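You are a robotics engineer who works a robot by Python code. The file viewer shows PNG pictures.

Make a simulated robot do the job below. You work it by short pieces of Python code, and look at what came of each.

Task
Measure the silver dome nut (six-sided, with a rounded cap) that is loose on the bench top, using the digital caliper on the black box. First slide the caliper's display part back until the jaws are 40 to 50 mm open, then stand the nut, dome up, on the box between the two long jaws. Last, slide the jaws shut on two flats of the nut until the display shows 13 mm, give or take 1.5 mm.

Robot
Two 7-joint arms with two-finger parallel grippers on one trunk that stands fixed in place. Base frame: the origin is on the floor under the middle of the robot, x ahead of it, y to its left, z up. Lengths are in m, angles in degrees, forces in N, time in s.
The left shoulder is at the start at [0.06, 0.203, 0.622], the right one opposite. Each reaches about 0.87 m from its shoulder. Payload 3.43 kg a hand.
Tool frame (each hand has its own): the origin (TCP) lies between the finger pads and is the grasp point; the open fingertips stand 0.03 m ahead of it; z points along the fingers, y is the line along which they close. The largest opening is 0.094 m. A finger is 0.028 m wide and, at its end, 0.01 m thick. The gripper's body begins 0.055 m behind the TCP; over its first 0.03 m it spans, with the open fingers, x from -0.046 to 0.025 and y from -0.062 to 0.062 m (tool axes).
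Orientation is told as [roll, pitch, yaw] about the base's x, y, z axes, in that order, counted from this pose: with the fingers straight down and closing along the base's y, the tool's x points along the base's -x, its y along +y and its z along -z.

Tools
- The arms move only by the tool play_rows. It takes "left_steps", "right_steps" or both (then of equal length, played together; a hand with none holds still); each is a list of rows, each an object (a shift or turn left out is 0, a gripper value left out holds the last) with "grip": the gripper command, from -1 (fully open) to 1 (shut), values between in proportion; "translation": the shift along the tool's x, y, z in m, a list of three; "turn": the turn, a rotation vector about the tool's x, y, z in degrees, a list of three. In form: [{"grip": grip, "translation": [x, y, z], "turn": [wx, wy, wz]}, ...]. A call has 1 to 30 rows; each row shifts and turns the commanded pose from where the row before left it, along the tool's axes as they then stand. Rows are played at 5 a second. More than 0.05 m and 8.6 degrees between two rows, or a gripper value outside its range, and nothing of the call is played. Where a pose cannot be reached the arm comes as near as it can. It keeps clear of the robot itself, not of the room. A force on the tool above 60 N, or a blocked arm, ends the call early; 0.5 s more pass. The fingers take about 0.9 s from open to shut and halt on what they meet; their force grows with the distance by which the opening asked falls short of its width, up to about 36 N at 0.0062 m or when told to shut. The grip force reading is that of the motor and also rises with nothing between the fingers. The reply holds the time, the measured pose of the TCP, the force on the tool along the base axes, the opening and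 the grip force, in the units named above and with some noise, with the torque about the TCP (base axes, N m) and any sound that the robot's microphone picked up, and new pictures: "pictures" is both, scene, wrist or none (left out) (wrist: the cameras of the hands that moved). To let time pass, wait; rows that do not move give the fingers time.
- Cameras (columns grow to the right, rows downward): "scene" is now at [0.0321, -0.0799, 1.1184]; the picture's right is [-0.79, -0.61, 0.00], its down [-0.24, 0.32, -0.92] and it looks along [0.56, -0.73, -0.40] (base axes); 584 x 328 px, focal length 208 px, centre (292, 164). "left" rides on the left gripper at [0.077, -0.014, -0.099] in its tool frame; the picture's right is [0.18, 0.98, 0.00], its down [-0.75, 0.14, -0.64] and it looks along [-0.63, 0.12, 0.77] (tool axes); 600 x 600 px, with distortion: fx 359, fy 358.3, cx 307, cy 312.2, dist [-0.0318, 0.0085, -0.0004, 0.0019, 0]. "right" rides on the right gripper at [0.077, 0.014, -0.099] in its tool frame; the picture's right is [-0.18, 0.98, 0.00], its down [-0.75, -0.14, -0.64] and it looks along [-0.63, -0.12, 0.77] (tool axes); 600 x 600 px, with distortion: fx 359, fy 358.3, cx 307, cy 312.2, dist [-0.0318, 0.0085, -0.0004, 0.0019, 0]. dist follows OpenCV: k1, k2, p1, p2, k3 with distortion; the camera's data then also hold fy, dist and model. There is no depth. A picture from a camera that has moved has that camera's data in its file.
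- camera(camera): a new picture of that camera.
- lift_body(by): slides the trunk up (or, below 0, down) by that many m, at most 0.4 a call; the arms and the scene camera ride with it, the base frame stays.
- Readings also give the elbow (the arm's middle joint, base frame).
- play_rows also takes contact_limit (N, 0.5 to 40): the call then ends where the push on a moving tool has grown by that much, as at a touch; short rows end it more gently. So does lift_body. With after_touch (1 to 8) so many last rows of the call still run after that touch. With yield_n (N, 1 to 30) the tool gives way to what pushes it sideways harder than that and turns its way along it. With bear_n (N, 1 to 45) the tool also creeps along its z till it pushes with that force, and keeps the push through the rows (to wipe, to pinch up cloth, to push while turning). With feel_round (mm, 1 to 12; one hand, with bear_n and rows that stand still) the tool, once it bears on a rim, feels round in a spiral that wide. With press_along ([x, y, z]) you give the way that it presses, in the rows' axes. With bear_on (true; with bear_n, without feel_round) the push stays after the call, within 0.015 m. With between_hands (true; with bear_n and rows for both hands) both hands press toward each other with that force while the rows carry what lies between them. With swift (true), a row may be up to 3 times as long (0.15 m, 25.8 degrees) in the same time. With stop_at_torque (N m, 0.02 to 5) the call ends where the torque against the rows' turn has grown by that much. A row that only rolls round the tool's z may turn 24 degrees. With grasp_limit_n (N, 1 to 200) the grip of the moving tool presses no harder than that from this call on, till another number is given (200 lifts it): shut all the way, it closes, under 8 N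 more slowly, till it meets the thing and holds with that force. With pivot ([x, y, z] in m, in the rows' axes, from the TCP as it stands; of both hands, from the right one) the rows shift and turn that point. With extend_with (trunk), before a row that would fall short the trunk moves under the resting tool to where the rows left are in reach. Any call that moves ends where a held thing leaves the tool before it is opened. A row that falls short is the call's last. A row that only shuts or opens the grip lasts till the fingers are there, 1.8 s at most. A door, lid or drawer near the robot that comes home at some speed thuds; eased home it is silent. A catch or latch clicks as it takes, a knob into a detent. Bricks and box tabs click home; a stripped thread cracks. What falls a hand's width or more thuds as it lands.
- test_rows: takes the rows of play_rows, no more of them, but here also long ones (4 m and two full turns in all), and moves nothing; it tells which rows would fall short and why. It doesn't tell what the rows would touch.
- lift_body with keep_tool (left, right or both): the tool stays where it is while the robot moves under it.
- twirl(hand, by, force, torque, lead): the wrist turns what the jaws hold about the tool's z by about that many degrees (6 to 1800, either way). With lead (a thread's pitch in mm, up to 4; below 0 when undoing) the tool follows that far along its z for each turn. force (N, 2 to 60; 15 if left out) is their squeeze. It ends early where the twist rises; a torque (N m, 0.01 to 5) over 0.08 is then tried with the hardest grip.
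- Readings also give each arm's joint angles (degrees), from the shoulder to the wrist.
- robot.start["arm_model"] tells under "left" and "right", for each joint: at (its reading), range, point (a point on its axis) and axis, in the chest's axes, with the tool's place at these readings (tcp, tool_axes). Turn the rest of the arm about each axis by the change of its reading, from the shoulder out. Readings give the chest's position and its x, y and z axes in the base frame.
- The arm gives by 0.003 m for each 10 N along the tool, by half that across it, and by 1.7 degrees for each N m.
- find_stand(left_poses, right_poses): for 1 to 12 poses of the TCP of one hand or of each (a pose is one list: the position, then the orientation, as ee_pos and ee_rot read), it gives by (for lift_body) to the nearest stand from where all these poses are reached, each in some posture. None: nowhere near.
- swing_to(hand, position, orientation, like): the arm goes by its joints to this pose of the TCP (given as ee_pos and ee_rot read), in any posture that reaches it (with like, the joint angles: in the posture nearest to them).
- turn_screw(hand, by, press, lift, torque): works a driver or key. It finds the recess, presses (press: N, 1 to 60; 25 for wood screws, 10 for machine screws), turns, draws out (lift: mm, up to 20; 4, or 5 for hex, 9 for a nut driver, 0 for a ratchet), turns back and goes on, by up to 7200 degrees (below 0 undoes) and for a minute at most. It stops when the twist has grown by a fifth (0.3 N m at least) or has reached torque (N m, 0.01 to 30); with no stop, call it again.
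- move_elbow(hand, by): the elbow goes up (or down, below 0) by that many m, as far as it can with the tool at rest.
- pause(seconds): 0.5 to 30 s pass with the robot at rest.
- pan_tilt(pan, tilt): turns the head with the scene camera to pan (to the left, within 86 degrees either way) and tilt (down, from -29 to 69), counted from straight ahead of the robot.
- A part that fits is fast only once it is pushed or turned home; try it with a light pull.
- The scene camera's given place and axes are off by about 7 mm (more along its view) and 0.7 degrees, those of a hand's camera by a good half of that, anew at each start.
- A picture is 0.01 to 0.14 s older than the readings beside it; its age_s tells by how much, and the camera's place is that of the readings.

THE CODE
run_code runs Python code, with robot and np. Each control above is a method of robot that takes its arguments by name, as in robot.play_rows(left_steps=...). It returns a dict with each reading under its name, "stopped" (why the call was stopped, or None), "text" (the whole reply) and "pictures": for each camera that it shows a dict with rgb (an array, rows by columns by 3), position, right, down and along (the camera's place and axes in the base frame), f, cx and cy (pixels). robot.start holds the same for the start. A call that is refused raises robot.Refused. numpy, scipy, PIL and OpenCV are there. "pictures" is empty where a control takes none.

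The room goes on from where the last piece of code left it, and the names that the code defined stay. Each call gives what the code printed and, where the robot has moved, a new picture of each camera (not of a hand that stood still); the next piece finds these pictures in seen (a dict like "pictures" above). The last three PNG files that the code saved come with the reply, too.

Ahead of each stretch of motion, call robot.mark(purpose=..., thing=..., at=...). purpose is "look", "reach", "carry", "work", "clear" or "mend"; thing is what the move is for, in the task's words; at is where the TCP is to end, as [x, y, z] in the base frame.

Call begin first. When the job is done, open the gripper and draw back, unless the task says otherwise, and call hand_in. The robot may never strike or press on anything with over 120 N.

Request:
begin()

```text
The code runs in /workdir/runs/start0.
time_s: 0.0
left_ee_pos: [0.4255, 0.2019, 0.8952]
left_ee_rot: [0.0, 0.1, -0.1]
left_ft_force: [-0.1, 0.2, -1.7]
left_torque: [-0.01, -0.03, 0.01]
left_width: 0.094
left_grasp_force: 0.1
left_joint angles: [-24.6, 11.6, -0.3, 62.5, -19.8, 113.2, 17.6]
left_elbow: [0.1562, 0.2707, 0.9462]
right_ee_pos: [0.1507, -0.4735, 0.8552]
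right_ee_rot: [0.0, 0.2, -0.1]
right_ft_force: [-0.4, -0.3, 0.5]
right_torque: [0.01, 0.01, -0.01]
right_width: 0.094
right_grasp_force: 0.1
right_joint angles: [63.4, -27.3, 5.6, 88.3, -8.1, 101.6, -60.9]
right_elbow: [0.0039, -0.2073, 0.9598]
trunk travel left (down, up): [-0.177, 0.073]
chest position: [0.0002, -0.0006, 0.6211]
chest axes: [[1.0, 0.0, -0.0012], [0.0, 1.0, 0.0003], [0.0012, -0.0003, 1.0]]
head pan, tilt: [-52.6, 23.3]
at 0 s; pictures: scene, right, left
```

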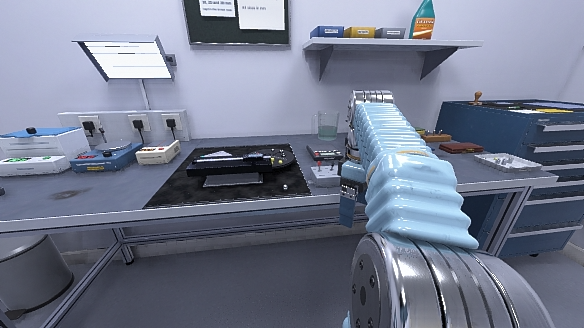

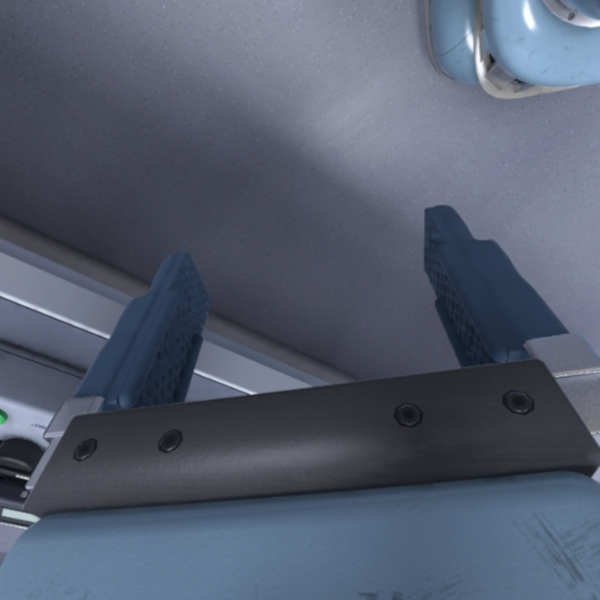

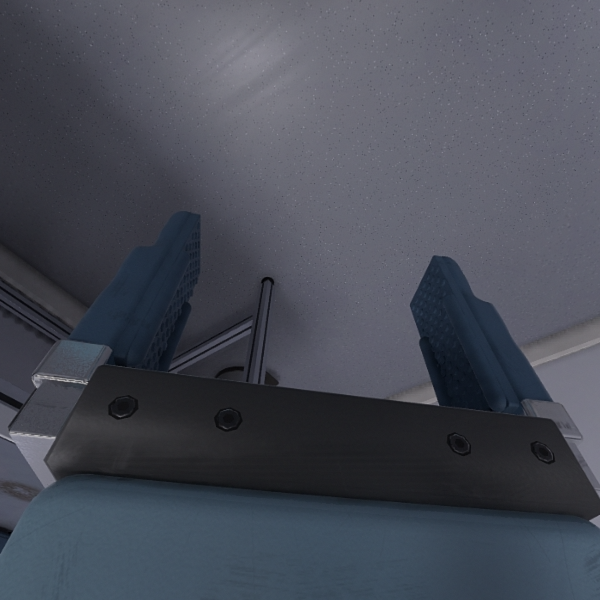

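```python
from PIL import Image
import cv2
s=robot.start
print(s.keys())
p=s['pictures']['scene']
print({k:v for k,v in p.items() if k!='rgb'})
im=Image.fromarray(p['rgb'])
im.crop((130,120,370,220)).resize((1440,600),Image.LANCZOS).save('a.png')
print(s['arm_model'])
print(s['text'])
```

```text
dict_keys(['stopped', 'text', 'time_s', 'left_ee_pos', 'left_ee_rot', 'left_ft_force', 'left_torque', 'left_width', 'left_grasp_force', 'left_joint angles', 'left_elbow', 'right_ee_pos', 'right_ee_rot', 'right_ft_force', 'right_torque', 'right_width', 'right_grasp_force', 'right_joint angles', 'right_elbow', 'trunk travel left (down, up)', 'chest position', 'chest axes', 'head pan, tilt', 'pictures', 'arm_model'])
{'position': array([ 0.0321, -0.0799,  1.1184]), 'right': array([-7.945e-01, -6.072e-01,  7.000e-04]), 'down': array([-0.2416,  0.315 , -0.9178]), 'along': array([ 0.5571, -0.7294, -0.3969]), 'f': 207.7, 'cx': 292.0, 'cy': 164.0, 'age_s': 0.047}
{'left': {'at': [-24.59, 11.57, -0.32, 62.5, -19.81, 113.17, 17.57], 'range': [[-129.0, 129.0], [-84.0, 118.0], [-147.0, 147.0], [2.0, 147.0], [-164.0, 164.0], [-115.0, 115.0], [-172.0, 172.0]], 'point': [[0.0594, 0.1475, -0.151], [0.0593, 0.203, 0.0011], [0.0779, 0.2296, 0.0988], [0.1541, 0.2752, 0.325], [0.2337, 0.263, 0.3966], [0.4224, 0.2032, 0.4816], [0.4225, 0.2032, 0.4116]], 'axis': [[-0.0011, 0.3432, 0.9393], [0.4166, 0.854, -0.3116], [-0.1813, -0.2578, -0.949], [0.4116, 0.8566, -0.3113], [-0.876, 0.2774, -0.3947], [0.3019, 0.9533, 0.0], [-0.0013, 0.0004, 1.0]], 'slides': [False, False, False, False, False, False, False], 'tcp': [0.4226, 0.2031, 0.2766], 'tool_axes': [[-1.0, 0.0001, -0.0013], [0.0001, 1.0, -0.0003], [0.0013, -0.0004, -1.0]]}, 'right': {'at': [63.42, -27.28, 5.56, 88.32, -8.06, 101.57, -60.91], 'range':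 [[-129.0, 129.0], [-84.0, 118.0], [-147.0, 147.0], [2.0, 147.0], [-164.0, 164.0], [-115.0, 115.0], [-172.0, 172.0]], 'point': [[0.0594, -0.1471, -0.1509], [0.0593, -0.2026, 0.0012], [0.038, -0.1943, 0.1016], [0.0061, -0.2063, 0.3422], [0.0463, -0.2892, 0.398], [0.1488, -0.4737, 0.4414], [0.1489, -0.4737, 0.3714]], 'axis': [[0.0011, 0.3426, -0.9395], [0.8942, 0.4203, 0.1543], [-0.2062, 0.0806, 0.9752], [0.8515, 0.5059, 0.1382], [0.476, -0.8561, 0.2015], [0.8739, 0.4861, 0.0009], [0.0012, -0.0003, -1.0]], 'slides': [False, False, False, False, False, False, False], 'tcp': [0.1491, -0.4737, 0.2364], 'tool_axes': [[-1.0, 0.0001, -0.0012], [0.0001, 1.0, -0.0003], [0.0012, -0.0003, -1.0]]}}
time_s: 0.0
left_ee_pos: [0.4255, 0.2019, 0.8952]
left_ee_rot: [0.0, 0.1, -0.1]
left_ft_force: [-0.1, 0.2, -1.7]
left_torque: [-0.01, -0.03, 0.01]
left_width: 0.094
left_grasp_force: 0.1
left_joint angles: [-24.6, 11.6, -0.3, 62.5, -19.8, 113.2, 17.6]
left_elbow: [0.1562, 0.2707, 0.9462]
right_ee_pos: [0.1507, -0.4735, 0.8552]
right_ee_rot: [0.0, 0.2, -0.1]
right_ft_force: [-0.4, -0.3, 0.5]
right_torque: [0.01, 0.01, -0.01]
right_width: 0.094
right_grasp_force: 0.1
right_joint angles: [63.4, -27.3, 5.6, 88.3, -8.1, 101.6, -60.9]
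right_elbow: [0.0039, -0.2073, 0.9598]
trunk travel left (down, up): [-0.177, 0.073]
chest position: [0.0002, -0.0006, 0.6211]
chest axes: [[1.0, 0.0, -0.0012], [0.0, 1.0, 0.0003], [0.0012, -0.0003, 1.0]]
head pan, tilt: [-52.6, 23.3]
at 0 s; pictures: a.png
```

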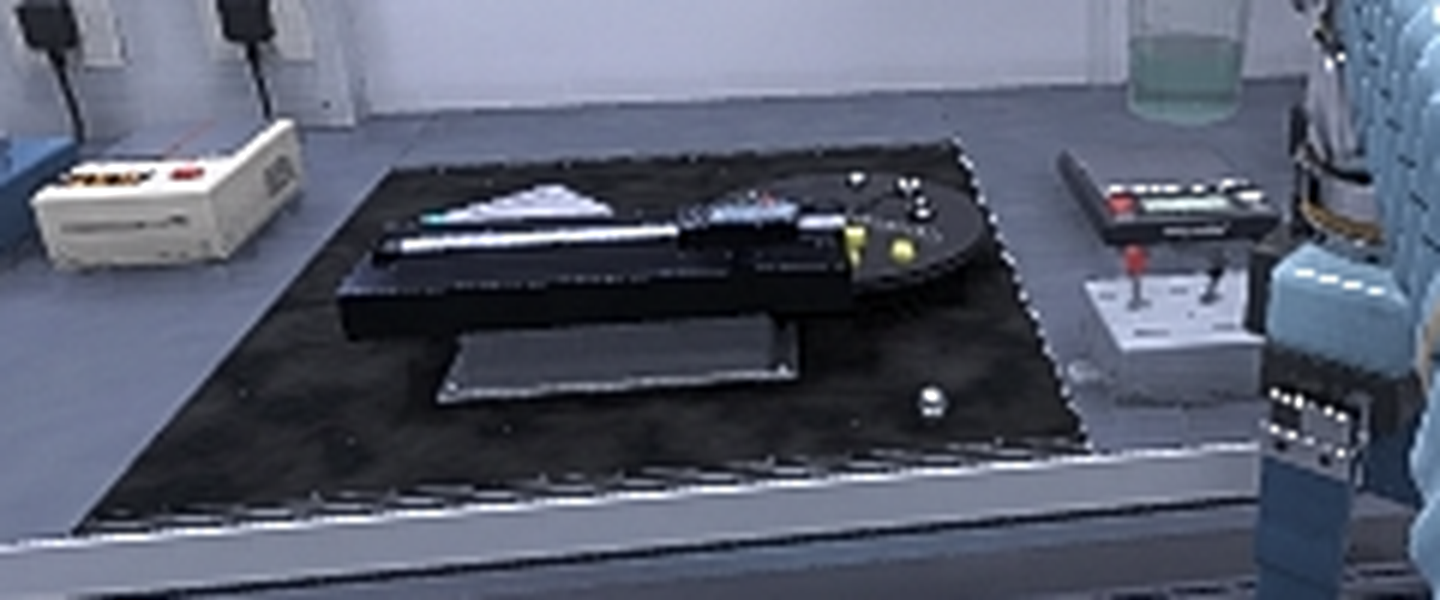

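```python
from scipy.spatial.transform import Rotation as Rot
np.set_printoptions(precision=4,suppress=True,linewidth=150)
def ray(p,u,v):
    if 'dist' in p:
        K=np.array([[p['f'],0,p['cx']],[0,p.get('fy',p['f']),p['cy']],[0,0,1.]])
        x,y=cv2.undistortPoints(np.array([[[u,v]]],float),K,np.array(p['dist'],float))[0,0]
    else:
        x,y=(u-p['cx'])/p['f'],(v-p['cy'])/p['f']
    d=np.array(p['along'])+x*np.array(p['right'])+y*np.array(p['down'])
    return np.array(p['position']),d/np.linalg.norm(d)
def onz(p,u,v,z):
    o,d=ray(p,u,v); return o+d*(z-o[2])/d[2]
def proj(p,X):
    X=np.atleast_2d(np.array(X,float))-np.array(p['position'])
    c=np.stack([X@np.array(p['right']),X@np.array(p['down']),X@np.array(p['along'])],1)
    K=np.array([[p['f'],0,p['cx']],[0,p.get('fy',p['f']),p['cy']],[0,0,1.]])
    return cv2.projectPoints(c,np.zeros(3),np.zeros(3),K,np.array(p.get('dist',[0]*5),float))[0][:,0]
def tri(obs):
    A=np.zeros((3,3));b=np.zeros(3)
    R=[ray(*o) for o in obs]
    for o,d in R:
        M=np.eye(3)-np.outer(d,d);A+=M;b+=M@o
    X=np.linalg.solve(A,b)
    return X,[np.linalg.norm(np.cross(X-o,d)) for o,d in R]
def crop(p,box,k,name):
    a=p['rgb'] if isinstance(p,dict) else p
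    Image.fromarray(a).crop(box).resize((int((box[2]-box[0])*k),int((box[3]-box[1])*k)),Image.BICUBIC).save(name)
S0=s['pictures']['scene'];R0=s['pictures']['right'];L0=s['pictures']['left']
print({k:v for k,v in R0.items() if k!='rgb'})
for z in (0.7,0.75,0.8,0.85):
    print(z,'edge',onz(S0,130,211.3,z),onz(S0,336.7,194.2,z),'nut',onz(S0,285.3,188,z))
    print('   wrist',onz(R0,0,340,z),onz(R0,80,370,z),onz(R0,0,297,z),onz(R0,240,387,z),onz(R0,0,255,z),onz(R0,320,385,z))
ims=[robot.camera(camera='scene')['pictures']['scene']['rgb'].astype(float) for i in range(8)]
av=np.mean(ims,0)
g=(255*(av/255)**0.6).astype(np.uint8)
crop(g,(160,130,350,210),8,'a.png')
crop(av.astype(np.uint8),(0,0,584,328),2.5,'b.png')
crop(R0,(0,200,250,560),3,'c.png')
```

```text
{'position': array([ 0.0731, -0.4595,  0.9562]), 'right': array([ 0.1859,  0.9826, -0.0012]), 'down': array([ 0.754 , -0.1419,  0.6413]), 'along': array([ 0.6299, -0.1201, -0.7673]), 'f': 359.0, 'cx': 307.0, 'cy': 312.2, 'fy': 358.3, 'dist': array([-0.0318,  0.0085, -0.0004,  0.0019,  0.    ]), 'model': 'radial', 'age_s': 0.018}
0.7 edge [ 0.806  -0.2069  0.7   ] [ 0.3091 -0.7225  0.7   ] nut [ 0.4936 -0.6401  0.7   ]
   wrist [ 0.2619 -0.8152  0.7   ] [ 0.3187 -0.7597  0.7   ] [ 0.2133 -0.7742  0.7   ] [ 0.378  -0.5947  0.7   ] [ 0.1743 -0.7415  0.7   ] [ 0.3909 -0.5051  0.7   ]
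0.75 edge [ 0.7135 -0.1917  0.75  ] [ 0.276  -0.6457  0.75  ] nut [ 0.4385 -0.5731  0.75  ]
   wrist [ 0.2251 -0.7458  0.75  ] [ 0.2708 -0.7011  0.75  ] [ 0.1859 -0.7128  0.75  ] [ 0.3185 -0.5683  0.75  ] [ 0.1545 -0.6865  0.75  ] [ 0.3289 -0.4962  0.75  ]
0.8 edge [ 0.621  -0.1765  0.8   ] [ 0.2429 -0.5689  0.8   ] nut [ 0.3833 -0.5062  0.8   ]
   wrist [ 0.1882 -0.6764  0.8   ] [ 0.2228 -0.6425  0.8   ] [ 0.1586 -0.6514  0.8   ] [ 0.259  -0.5419  0.8   ] [ 0.1348 -0.6314  0.8   ] [ 0.2669 -0.4873  0.8   ]
0.85 edge [ 0.5286 -0.1614  0.85  ] [ 0.2098 -0.4921  0.85  ] nut [ 0.3282 -0.4393  0.85  ]
   wrist [ 0.1514 -0.607   0.85  ] [ 0.1749 -0.5839  0.85  ] [ 0.1312 -0.59    0.85  ] [ 0.1995 -0.5156  0.85  ] [ 0.115  -0.5764  0.85  ] [ 0.2048 -0.4784  0.85  ]
at 0 s; pictures: a.png, b.png, c.png
```

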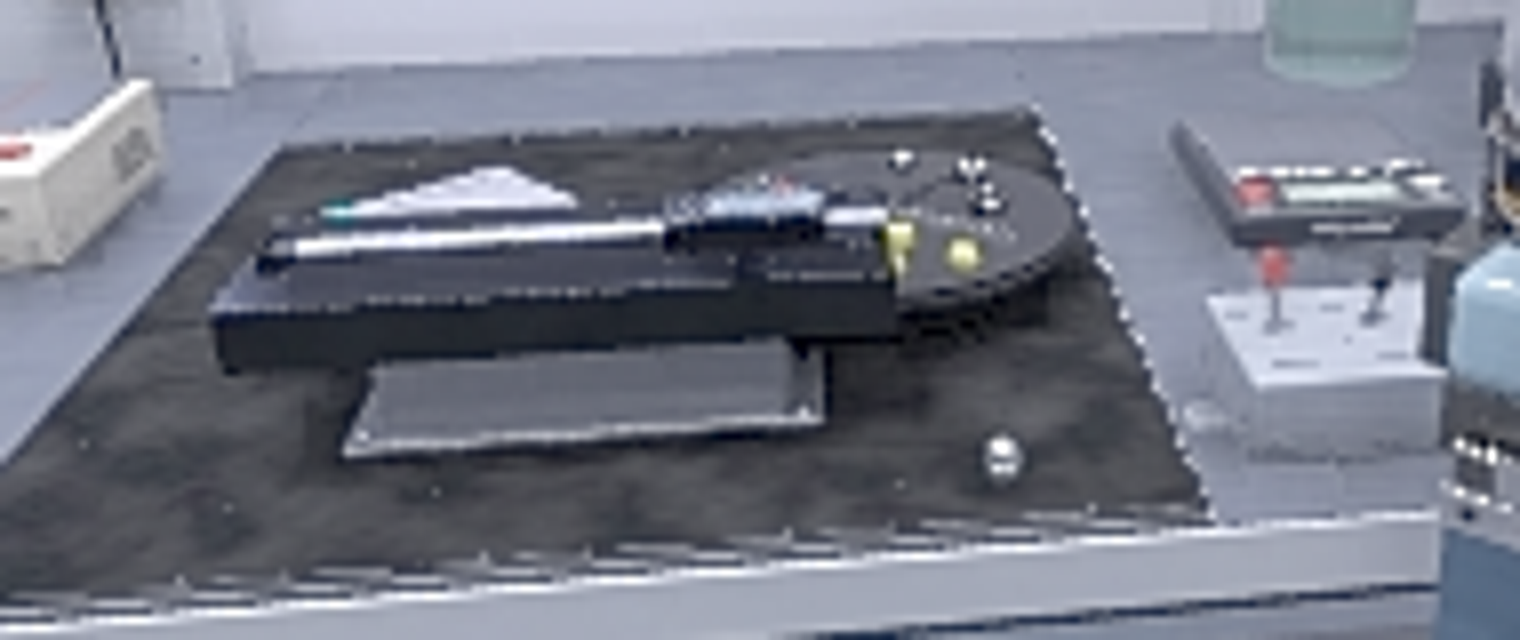

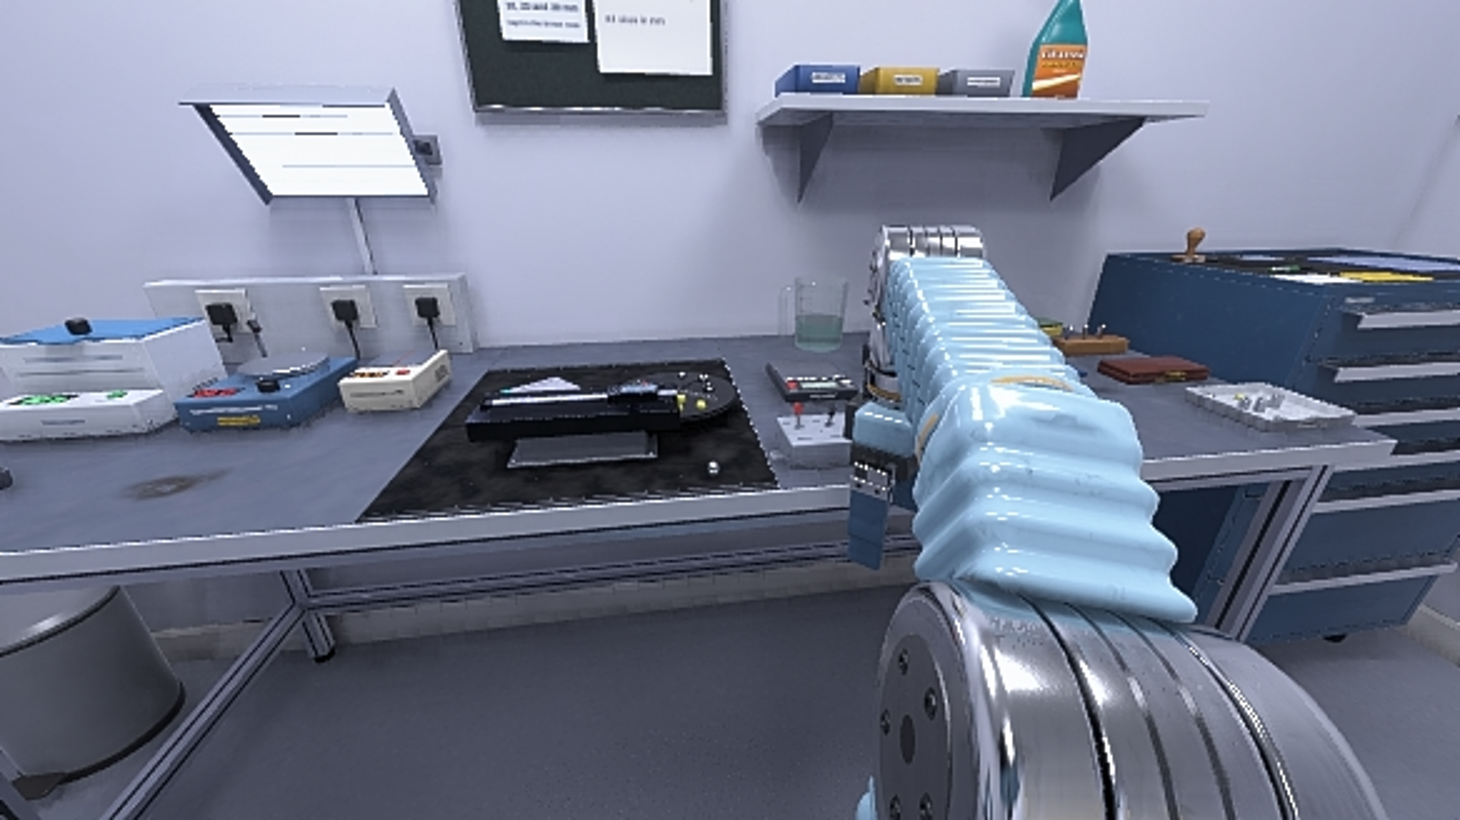

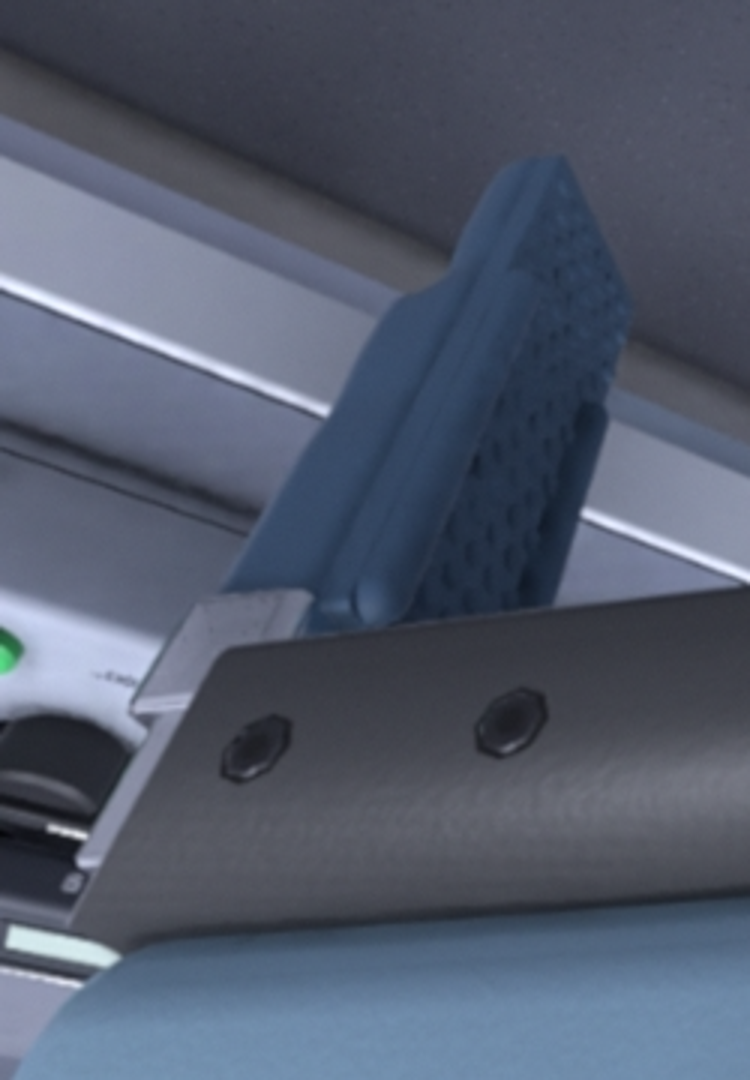

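```python
from scipy.spatial.transform import Slerp
RZ=np.diag([-1.,1,-1])
def Rm(e): return Rot.from_euler('xyz',e,degrees=True).as_matrix()@RZ
def eul(R): return Rot.from_matrix(R@RZ).as_euler('xyz',degrees=True)
for z in (0.82,0.84,0.86,0.88):
    print(z,'disp',onz(S0,255,155,z),'beam end',onz(S0,194,161,z),'head',onz(S0,271,157,z),'disc',onz(S0,278,156,z))
for pitch in (0,-10,-20,-30):
  for P in ([0.545,-0.54,0.875],[0.53,-0.6,0.875],[0.361,-0.479,0.845]):
    r=robot.find_stand(right_poses=[P+[0,pitch,-44]])
    print(pitch,P,r['text'])
```

```text
0.82 disp [ 0.6244 -0.6102  0.82  ] beam end [ 0.7591 -0.4276  0.82  ] head [ 0.5584 -0.6331  0.82  ] disc [ 0.5437 -0.6581  0.82  ]
0.84 disp [ 0.5847 -0.5746  0.84  ] beam end [ 0.7104 -0.4043  0.84  ] head [ 0.5231 -0.596   0.84  ] disc [ 0.5094 -0.6193  0.84  ]
0.86 disp [ 0.545  -0.5391  0.86  ] beam end [ 0.6616 -0.381   0.86  ] head [ 0.4878 -0.559   0.86  ] disc [ 0.4751 -0.5806  0.86  ]
0.88 disp [ 0.5053 -0.5036  0.88  ] beam end [ 0.6129 -0.3577  0.88  ] head [ 0.4526 -0.5219  0.88  ] disc [ 0.4408 -0.5418  0.88  ]
0 [0.545, -0.54, 0.875] by: None
0 [0.53, -0.6, 0.875] by: None
0 [0.361, -0.479, 0.845] by: 0.0
-10 [0.545, -0.54, 0.875] by: None
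-10 [0.53, -0.6, 0.875] by: None
-10 [0.361, -0.479, 0.845] by: 0.0
-20 [0.545, -0.54, 0.875] by: None
-20 [0.53, -0.6, 0.875] by: None
-20 [0.361, -0.479, 0.845] by: 0.0
-30 [0.545, -0.54, 0.875] by: None
-30 [0.53, -0.6, 0.875] by: None
-30 [0.361, -0.479, 0.845] by: 0.0
at 0 s; pictures: scene
```

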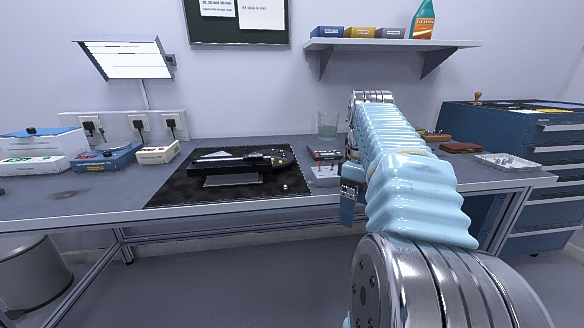

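```python
from scipy.optimize import least_squares
AM=s['arm_model']
def fk(q,hand='right',chest=np.array([0.0002,-0.0006,0.6211]),full=False):
    m=AM[hand];R=np.eye(3);t=np.zeros(3);pts=[]
    for i in range(7):
        a=np.array(m['axis'][i]);a/=np.linalg.norm(a);p=np.array(m['point'][i])
        pts.append(R@p+t+chest)
        Ri=Rot.from_rotvec(a*np.radians(q[i]-m['at'][i])).as_matrix()
        t=t+R@(p-Ri@p);R=R@Ri
    P=R@np.array(m['tcp'])+t+chest;Rt=R@np.array(m['tool_axes']).T
    return (P,Rt,pts) if full else (P,Rt)
def ik(P,R,q0,hand='right',lift=0):
    ch=np.array([0.0002,-0.0006,0.6211+lift]);rg=np.array(AM[hand]['range'])
    q0=np.clip(np.array(q0,float),rg[:,0]+.1,rg[:,1]-.1)
    def f(q):
        p,r=fk(q,hand,ch)
        return np.r_[(p-P)*1000,Rot.from_matrix(r@R.T).as_rotvec()*200,(q-q0)*0.003]
    r=least_squares(f,q0,bounds=(rg[:,0],rg[:,1]))
    return r.x,np.linalg.norm(r.fun[:6])
q0=s['right_joint angles']
print(fk(q0))
for P in ([0.545,-0.54,0.875],[0.505,-0.50,0.895],[0.49,-0.55,0.895]):
  for pitch in (0,-15,-30,-45):
    q,e=ik(np.array(P),Rm([0,pitch,-44]),q0,lift=0.07)
    print(P,pitch,q.round(0),round(e,1),robot.find_stand(right_poses=[P+[0,pitch,-44]])['text'])
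```

```text
(array([ 0.1493, -0.4741,  0.8577]), array([[-1.    , -0.0005,  0.0007],
       [-0.0005,  1.    , -0.0009],
       [-0.0007, -0.0009, -1.    ]]))
[0.545, -0.54, 0.875] 0 [ 26.  42.  44.  13. -60. 115.  16.] 32.0 by: None
[0.545, -0.54, 0.875] -15 [ 18.  33.  -3.  26. -23.  98.  14.] 0.0 by: None
[0.545, -0.54, 0.875] -30 [ 23.  16.   9.  60. -35.  71.  27.] 0.0 by: None
[0.545, -0.54, 0.875] -45 [ 30.   8.  17.  79. -49.  51.  40.] 0.0 by: 0.0
[0.505, -0.5, 0.895] 0 [ 10.  35. -30.  21.  -0. 115.  10.] 8.2 by: None
[0.505, -0.5, 0.895] -15 [ 20.  18.   8.  51. -29.  92.  24.] 0.0 by: None
[0.505, -0.5, 0.895] -30 [ 29.   7.  20.  72. -38.  72.  32.] 0.0 by: 0.0
[0.505, -0.5, 0.895] -45 [ 41.  -1.  30.  88. -48.  52.  43.] 0.0 by: 0.0
[0.49, -0.55, 0.895] 0 [ 18.  35. -27.  16.  -0. 115.   5.] 17.8 by: None
[0.49, -0.55, 0.895] -15 [ 24.  21.   4.  43. -26.  94.  15.] 0.0 by: None
[0.49, -0.55, 0.895] -30 [ 33.   8.  16.  67. -33.  70.  24.] 0.0 by: None
[0.49, -0.55, 0.895] -45 [ 45.  -1.  26.  85. -41.  49.  33.] 0.0 by: 0.0
at 0 s; pictures: scene
```

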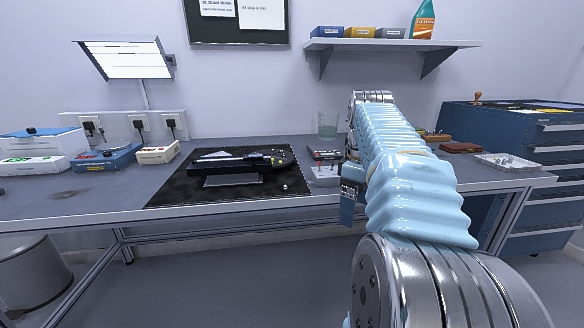

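```python
robot.mark(purpose='reach',thing="caliper's display part",at=[0.151,-0.474,0.925])
r=robot.lift_body(by=0.07)
print(r['text'])
last=r
```

```text
time_s: 1.5
left_ee_pos: [0.4245, 0.2031, 0.9651]
left_ee_rot: [0.0, 0.1, -0.1]
left_ft_force: [-0.1, 0.7, 0.6]
left_torque: [-0.02, -0.01, -0.03]
left_width: 0.094
left_grasp_force: 0.0
left_joint angles: [-24.0, 11.6, 0.4, 62.6, -19.9, 113.2, 17.7]
left_elbow: [0.1539, 0.2772, 1.016]
right_ee_pos: [0.1516, -0.4745, 0.9264]
right_ee_rot: [0.0, 0.2, -0.1]
right_ft_force: [0.2, 0.0, -0.4]
right_torque: [0.01, -0.02, -0.02]
right_width: 0.094
right_grasp_force: 0.0
right_joint angles: [63.2, -27.3, 5.5, 88.4, -8.2, 101.6, -60.8]
right_elbow: [0.0073, -0.2075, 1.0335]
trunk travel left (down, up): [-0.247, 0.003]
chest position: [0.0011, 0.0, 0.6917]
chest axes: [[1.0, 0.0, -0.0012], [0.0, 1.0, 0.0004], [0.0012, -0.0004, 1.0]]
head pan, tilt: [-52.6, 23.3]
at 1 s; pictures: scene, right, left
```

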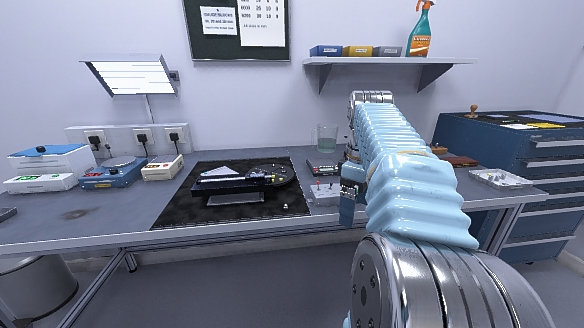

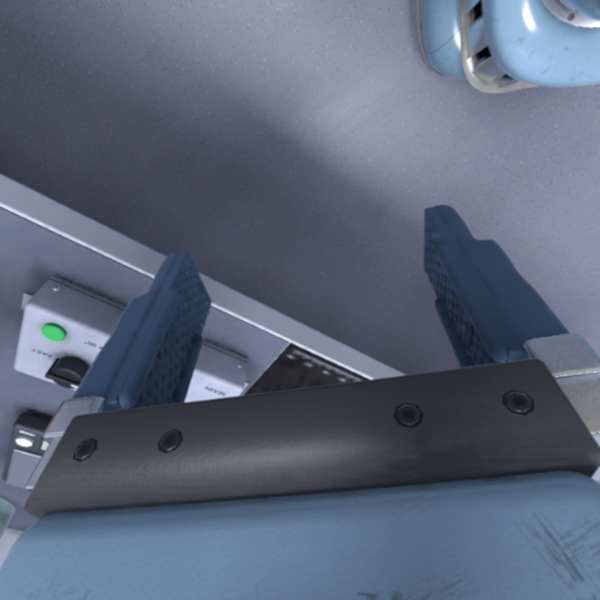

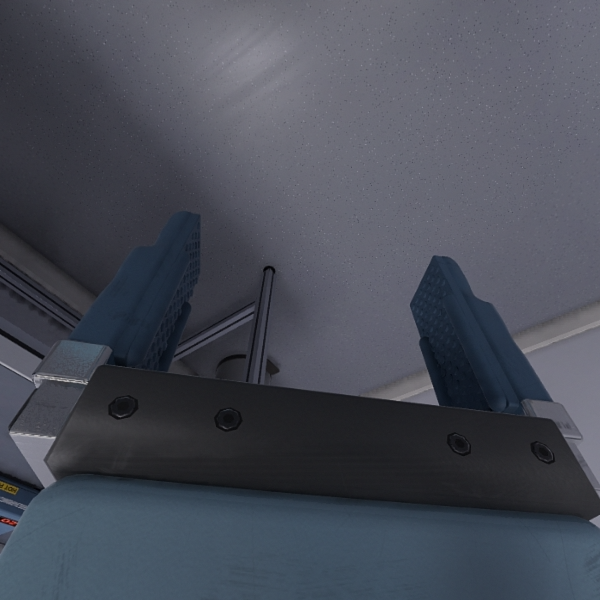

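```python
def avg(cam,n=6):
    ps=[robot.camera(camera=cam)['pictures'][cam] for i in range(n)]
    p=dict(ps[-1]);p['rgb']=np.mean([q['rgb'].astype(float) for q in ps],0).round().astype(np.uint8)
    for k in ('position','right','down','along'): p[k]=np.mean([q[k] for q in ps],0)
    return p
def gam(p,g=0.6): return (255*(p['rgb']/255)**g).astype(np.uint8)
S1=avg('scene');R1=seen['right']
crop(gam(S1),(160,145,350,225),8,'a.png')
print(S1['position'])
for z in (0.78,0.8,0.82,0.84):
    n=np.array([.72,-.694,0])
    print(z,onz(R0,0,297,z)@n,onz(R0,240,387,z)@n,onz(R1,0,204,z)@n,onz(R1,290,341,z)@n)
```

```text
[ 0.0322 -0.0799  1.1884]
0.78 0.591176079591388 0.5870529897907265 0.5810868827931004 0.58256123791298
0.8 0.566244061476588 0.5625889727883738 0.5640908825656492 0.565445176193682
0.82 0.5413120433617882 0.5381249557860214 0.5470948823381981 0.548329114474384
0.84 0.5163800252469881 0.5136609387836687 0.530098882110747 0.531213052755086
at 1 s; pictures: a.png
```

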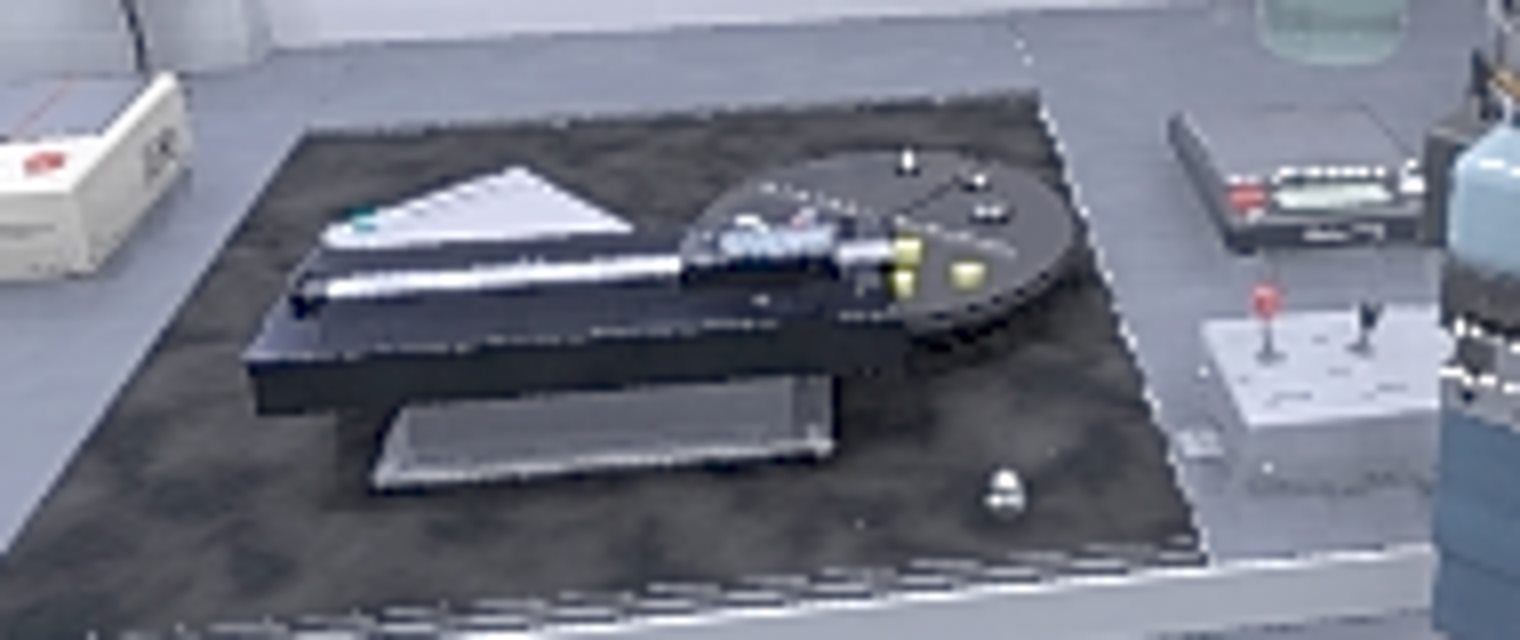

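```python
def t2(a,b): return tri([(S0,160+a[0]/8,130+a[1]/8),(S1,160+b[0]/8,145+b[1]/8)])
for nm,a,b in [('nut',(1002,458),(1006,494)),('beamend',(292,247),(326,290)),('disp',(765,205),(778,243)),('boxFL',(212,315),(246,360)),('yellow',(962,253),(967,273)),('yellow2',(900,235),(906,250)),('red',(1273,265),(1266,298)),('plateFL',(345,455),(373,487)),('teal',(338,212),(360,220)),('matFR',(1213,518),(1207,562))]:
    print(nm,t2(a,b))
```

```text
nut (array([ 0.3782, -0.5003,  0.8071]), [np.float64(0.0003189601596167843), np.float64(0.00031896015961690744)])
beamend (array([ 0.6149, -0.3666,  0.8771]), [np.float64(0.0003185122229677309), np.float64(0.00031851222296773056)])
disp (array([ 0.497 , -0.4989,  0.8812]), [np.float64(0.00024296405432271793), np.float64(0.0002429640543227042)])
boxFL (array([ 0.6179, -0.3328,  0.8601]), [np.float64(0.00044521955792792446), np.float64(0.0004452195579278922)])
yellow (array([ 0.478 , -0.5955,  0.8333]), [np.float64(0.00035373523041246557), np.float64(0.00035373523041255366)])
yellow2 (array([ 0.5225, -0.603 ,  0.8285]), [np.float64(0.00012530089480152938), np.float64(0.00012530089480169328)])
red (array([ 0.3369, -0.6239,  0.8546]), [np.float64(0.0003206944306528724), np.float64(0.0003206944306528368)])
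plateFL (array([ 0.5912, -0.3589,  0.7984]), [np.float64(0.0002777826516002238), np.float64(0.00027778265160018144)])
teal (array([ 0.7776, -0.4718,  0.8199]), [np.float64(0.0003597405490881214), np.float64(0.00035974054908817895)])
matFR (array([ 0.2915, -0.5105,  0.8085]), [np.float64(0.00019439989139551423), np.float64(0.0001943998913954781)])
at 1 s; pictures: none, as the robot has not moved
```

```python
from scipy.interpolate import CubicSpline
def cur(r=None,h='right'):
    r=r or last
    return np.array(r[h+'_ee_pos']),Rm(r[h+'_ee_rot'])
CMD=list(cur())
def path(wps,n,start=None,ease=True):
    P0,Ra=start or CMD
    Ps=[P0]+[np.array(w[0],float) for w in wps];Rs=[Ra]+[w[1] for w in wps]
    d=[max(np.linalg.norm(Ps[i+1]-Ps[i]),0.2*Rot.from_matrix(Rs[i+1]@Rs[i].T).magnitude(),1e-6) for i in range(len(wps))]
    k=np.r_[0,np.cumsum(d)];k/=k[-1]
    cs=CubicSpline(k,Ps,bc_type='natural');sl=Slerp(k,Rot.from_matrix(np.array(Rs)))
    t=np.arange(1,n+1)/n
    if ease: t=0.5-0.5*np.cos(np.pi*t)
    t=np.clip(t,0,1)
    return [(cs(x),sl(x).as_matrix()) for x in t]
def rows(poses,grip=None,start=None):
    P,R=start or CMD;out=[]
    for i,(p,r) in enumerate(poses):
        row={'translation':(R.T@(p-P)).tolist(),'turn':Rot.from_matrix(R.T@r).as_rotvec(degrees=True).tolist()}
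        if grip is not None:
            g=grip[i] if hasattr(grip,'__len__') else grip
            if g is not None: row['grip']=float(g)
        out.append(row);P,R=p,r
    return out
def brief(r):
    print('stopped',r['stopped'])
    print('\n'.join(l for l in r['text'].split('\n') if not l.startswith(('left_','chest axes','head','trunk'))))
def go(poses,grip=None,**kw):
    global last
    r=robot.play_rows(right_steps=rows(poses,grip),**kw);last=r
    if r['stopped'] or any(k in kw for k in('yield_n','bear_n')): CMD[:]=cur(r)
    else: CMD[:]=poses[-1]
    brief(r);print('cmd',CMD[0],eul(CMD[1]))
    return r
def gw(w): return 1-2*w/0.094
PA=np.array([0.42,-0.45,0.965]);RA=Rm([0,-15,-44])
print(ik(PA,RA,last['right_joint angles'],lift=0.07))
ps=path([([0.28,-0.45,0.96],Rm([0,-7,-22])),(PA,RA)],12)
print(robot.test_rows(right_steps=rows(ps))['text'])
```

```text
(array([ 29.841 ,   3.8266,  26.1884,  60.1558, -31.311 , 100.1008,  28.0148]), np.float64(0.00048351584035206426))
every row is in reach
at 1 s; pictures: scene
```

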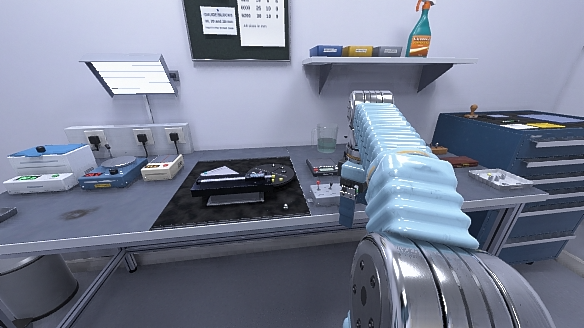

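```python
robot.mark(purpose='reach',thing="caliper's display part",at=PA.tolist())
r=go(ps)
RA1=avg('right')
crop(gam(RA1,0.7),(0,0,600,600),2,'a.png')
```

```text
stopped None
time_s: 5.0
right_ee_pos: [0.4171, -0.4508, 0.9661]
right_ee_rot: [-0.1, -15.0, -44.0]
right_ft_force: [0.0, -0.2, -0.1]
right_torque: [0.0, -0.04, -0.01]
right_width: 0.094
right_grasp_force: 0.1
right_joint angles: [67.8, 7.5, 73.6, 60.1, -39.6, 104.0, 32.4]
right_elbow: [0.1133, -0.3522, 0.9978]
right joints allow a turn about the tool's z of: [140.0, -210.0]
chest position: [0.0015, -0.0002, 0.6918]
cmd [ 0.42  -0.45   0.965] [  0. -15. -44.]
at 5 s; pictures: scene, right, a.png
```

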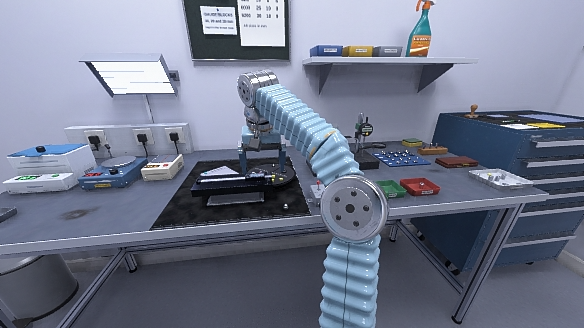

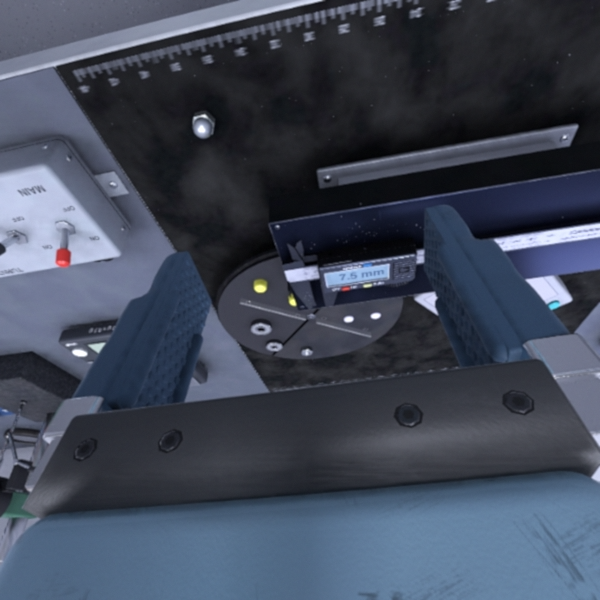

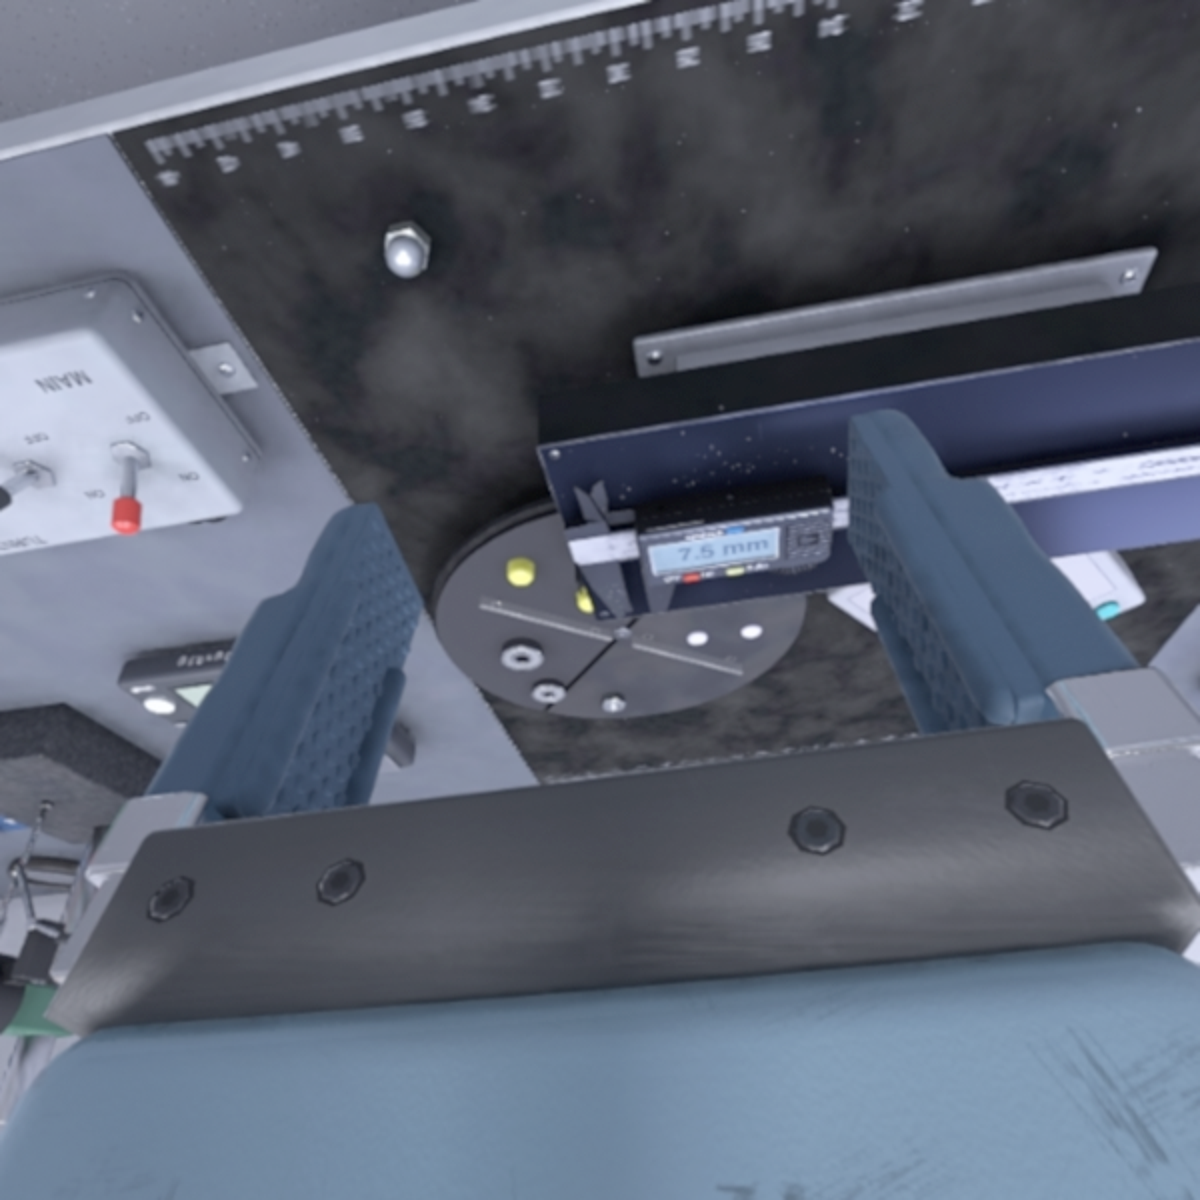

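```python
RA1=avg('right',12)
crop(gam(RA1,0.5),(260,210,440,330),8,'a.png')
crop(gam(RA1,0.7),(180,100,230,150),14,'b.png')
def pose(n=10):
    rs=[robot.camera(camera='right') for i in range(n)]
    return rs
rs=pose(3)
print(rs[0].keys()); print(rs[0]['text'])
for x in rs: print(x['pictures']['right']['position'],x['pictures']['right']['along'])
print(tri([(S0,160+1002/8,130+458/8),(S1,160+1006/8,145+494/8),(RA1,203,125)]))
print(tri([(S0,160+765/8,130+205/8),(S1,160+778/8,145+243/8),(RA1,357,276)]))
```

```text
dict_keys(['stopped', 'text', 'taken', 'pictures'])
taken
[ 0.3557 -0.3699  1.0448] [ 0.4989 -0.6468 -0.5769]
[ 0.3557 -0.3699  1.0448] [ 0.4989 -0.6468 -0.5769]
[ 0.3557 -0.3699  1.0448] [ 0.4989 -0.6468 -0.5769]
(array([ 0.3785, -0.5006,  0.8068]), [np.float64(0.0002922943320783136), np.float64(0.000348429364188379), np.float64(6.255044427056978e-05)])
(array([ 0.5019, -0.5022,  0.8788]), [np.float64(0.0006583319623544629), np.float64(0.0011636419268846177), np.float64(0.001726857149429641)])
at 5 s; pictures: a.png, b.png
```

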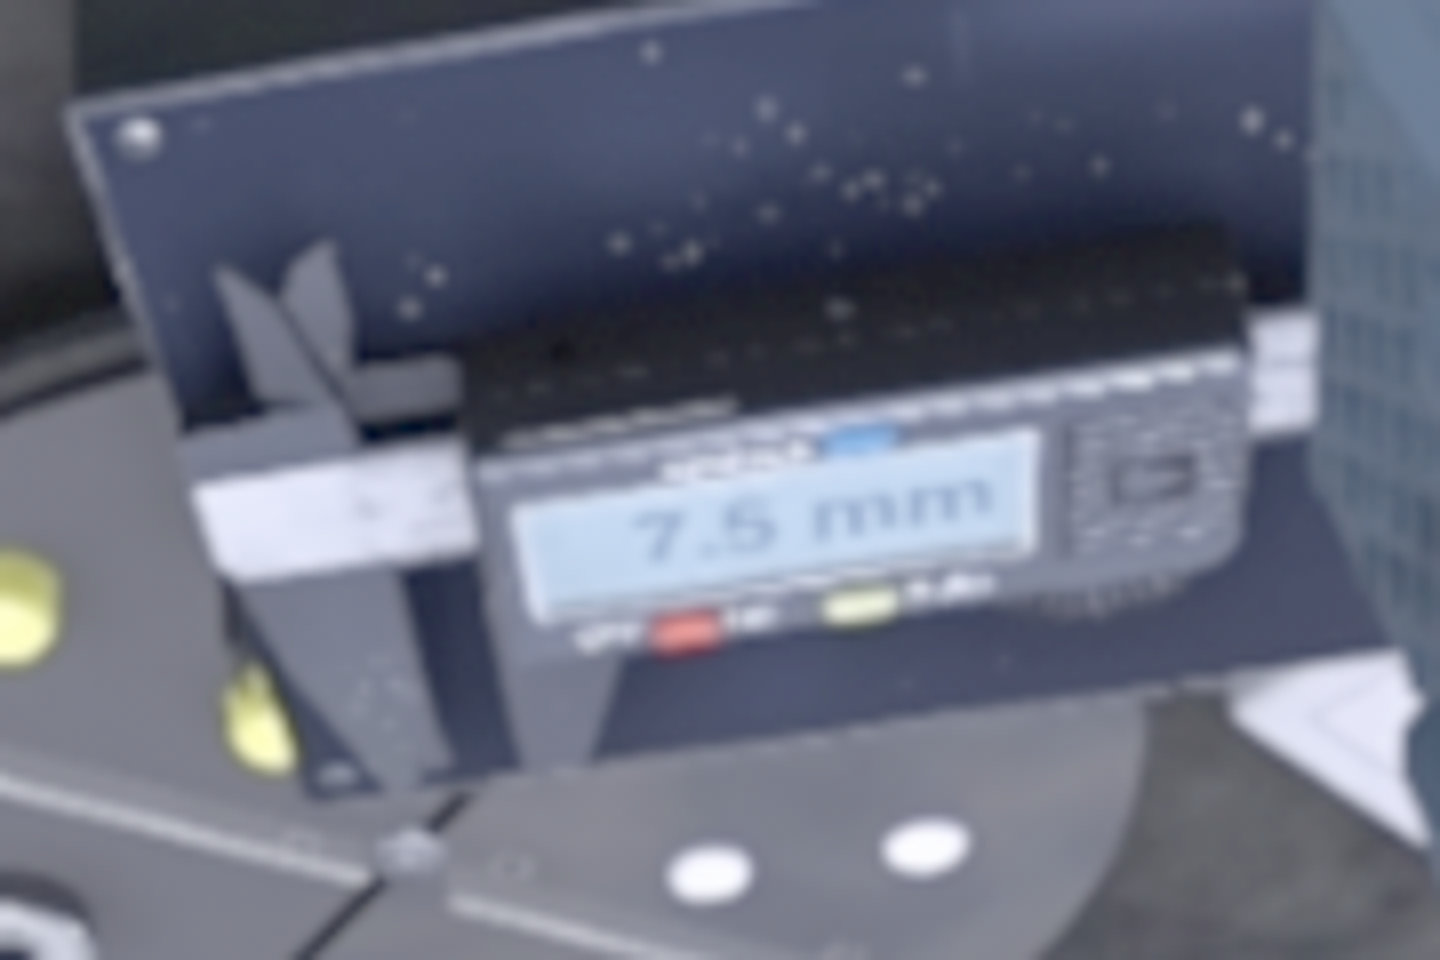

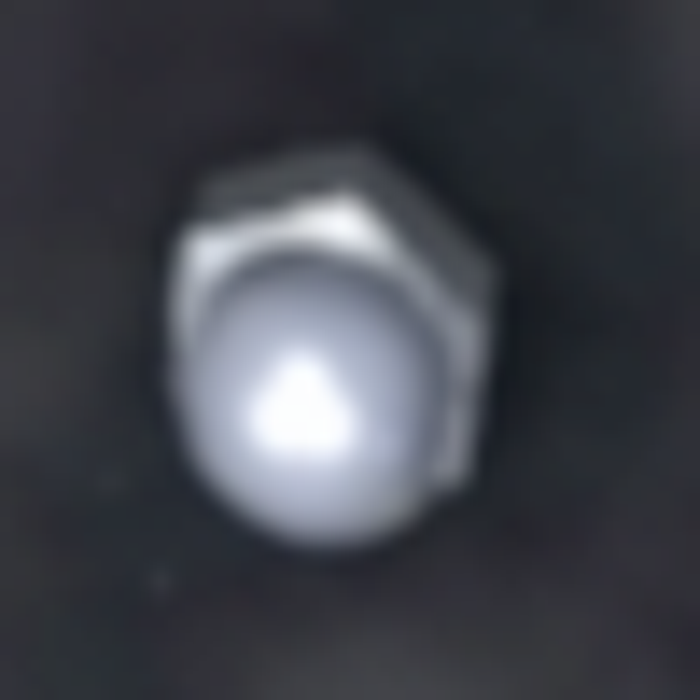

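```python
def c1(x,y): return (260+x/8-0.5,210+y/8-0.5)
S2=avg('scene')
crop(gam(S2),(160,145,350,225),8,'c.png')
crop(gam(RA1,0.6),(420,140,600,300),7,'b.png')
z=0.865
a=onz(RA1,*c1(68,108),z);b=onz(RA1,599,170,z);print(a,b,np.degrees(np.arctan2(*(b-a)[[1,0]])))
a2=onz(RA1,*c1(308,805),z);b=onz(RA1,599,270,z);print(a2,b,np.degrees(np.arctan2(*(b-a2)[[1,0]])), np.degrees(np.arctan2(*(a2-a)[[1,0]])))
a=onz(RA1,*c1(195,487),z);b=onz(RA1,599,223.5,z);print(a,b,np.degrees(np.arctan2(*(b-a)[[1,0]])))
a=onz(S1,160+326/8,145+290/8,z);b=onz(S1,160+885/8,145+251/8,z);print(np.degrees(np.arctan2(*(a-b)[[1,0]])))
def frame(deg):
    global U,N
    U=np.array([np.cos(np.radians(deg)),np.sin(np.radians(deg)),0]);N=np.array([U[1],-U[0],0])
frame(46)
def B(X): X=np.array(X);return np.array([X@U,X@N,X[2]])
def W(u,n,z): return u*U+n*N+np.array([0,0,z])
def rect(p,u0,u1,n0,n1,z,k,name,g=0.6,grid=0.01):
    us=np.arange(u0,u1,0.001/k);ns=np.arange(n0,n1,0.001/k)
    uu,nn=np.meshgrid(us,ns)
    X=uu.reshape(-1,1)*U+nn.reshape(-1,1)*N+np.array([0,0,z])
    px=proj(p,X).astype(np.float32).reshape(len(ns),len(us),2)
    o=cv2.remap(gam(p,g),px[...,0],px[...,1],cv2.INTER_CUBIC)
    for u in np.arange(np.ceil(u0/grid)*grid,u1,grid):
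        x=int(round((u-u0)*1000*k));cv2.putText(o,'%d'%round(u*1000),(x+2,14),0,0.45,(255,255,0),1)
        for n in np.arange(np.ceil(n0/grid)*grid,n1,grid):
            y=int(round((n-n0)*1000*k));cv2.drawMarker(o,(x,y),(0,255,0),0,7,1);cv2.putText(o,'%d'%round(n*1000),(2,y-2),0,0.45,(255,255,0),1)
    Image.fromarray(o).save(name)
rect(RA1,-0.08,0.06,0.65,0.77,0.868,9,'a.png',0.5)
```

```text
[ 0.4321 -0.5047  0.865 ] [ 0.5714 -0.3629  0.865 ] 45.50544380259823
[ 0.5028 -0.5731  0.865 ] [ 0.6741 -0.3998  0.865 ] 45.33940056985366 -44.05331431011613
[ 0.4651 -0.537   0.865 ] [ 0.6184 -0.3799  0.865 ] 45.70353321077197
46.3877855941131
at 5 s; pictures: c.png, b.png, a.png
```

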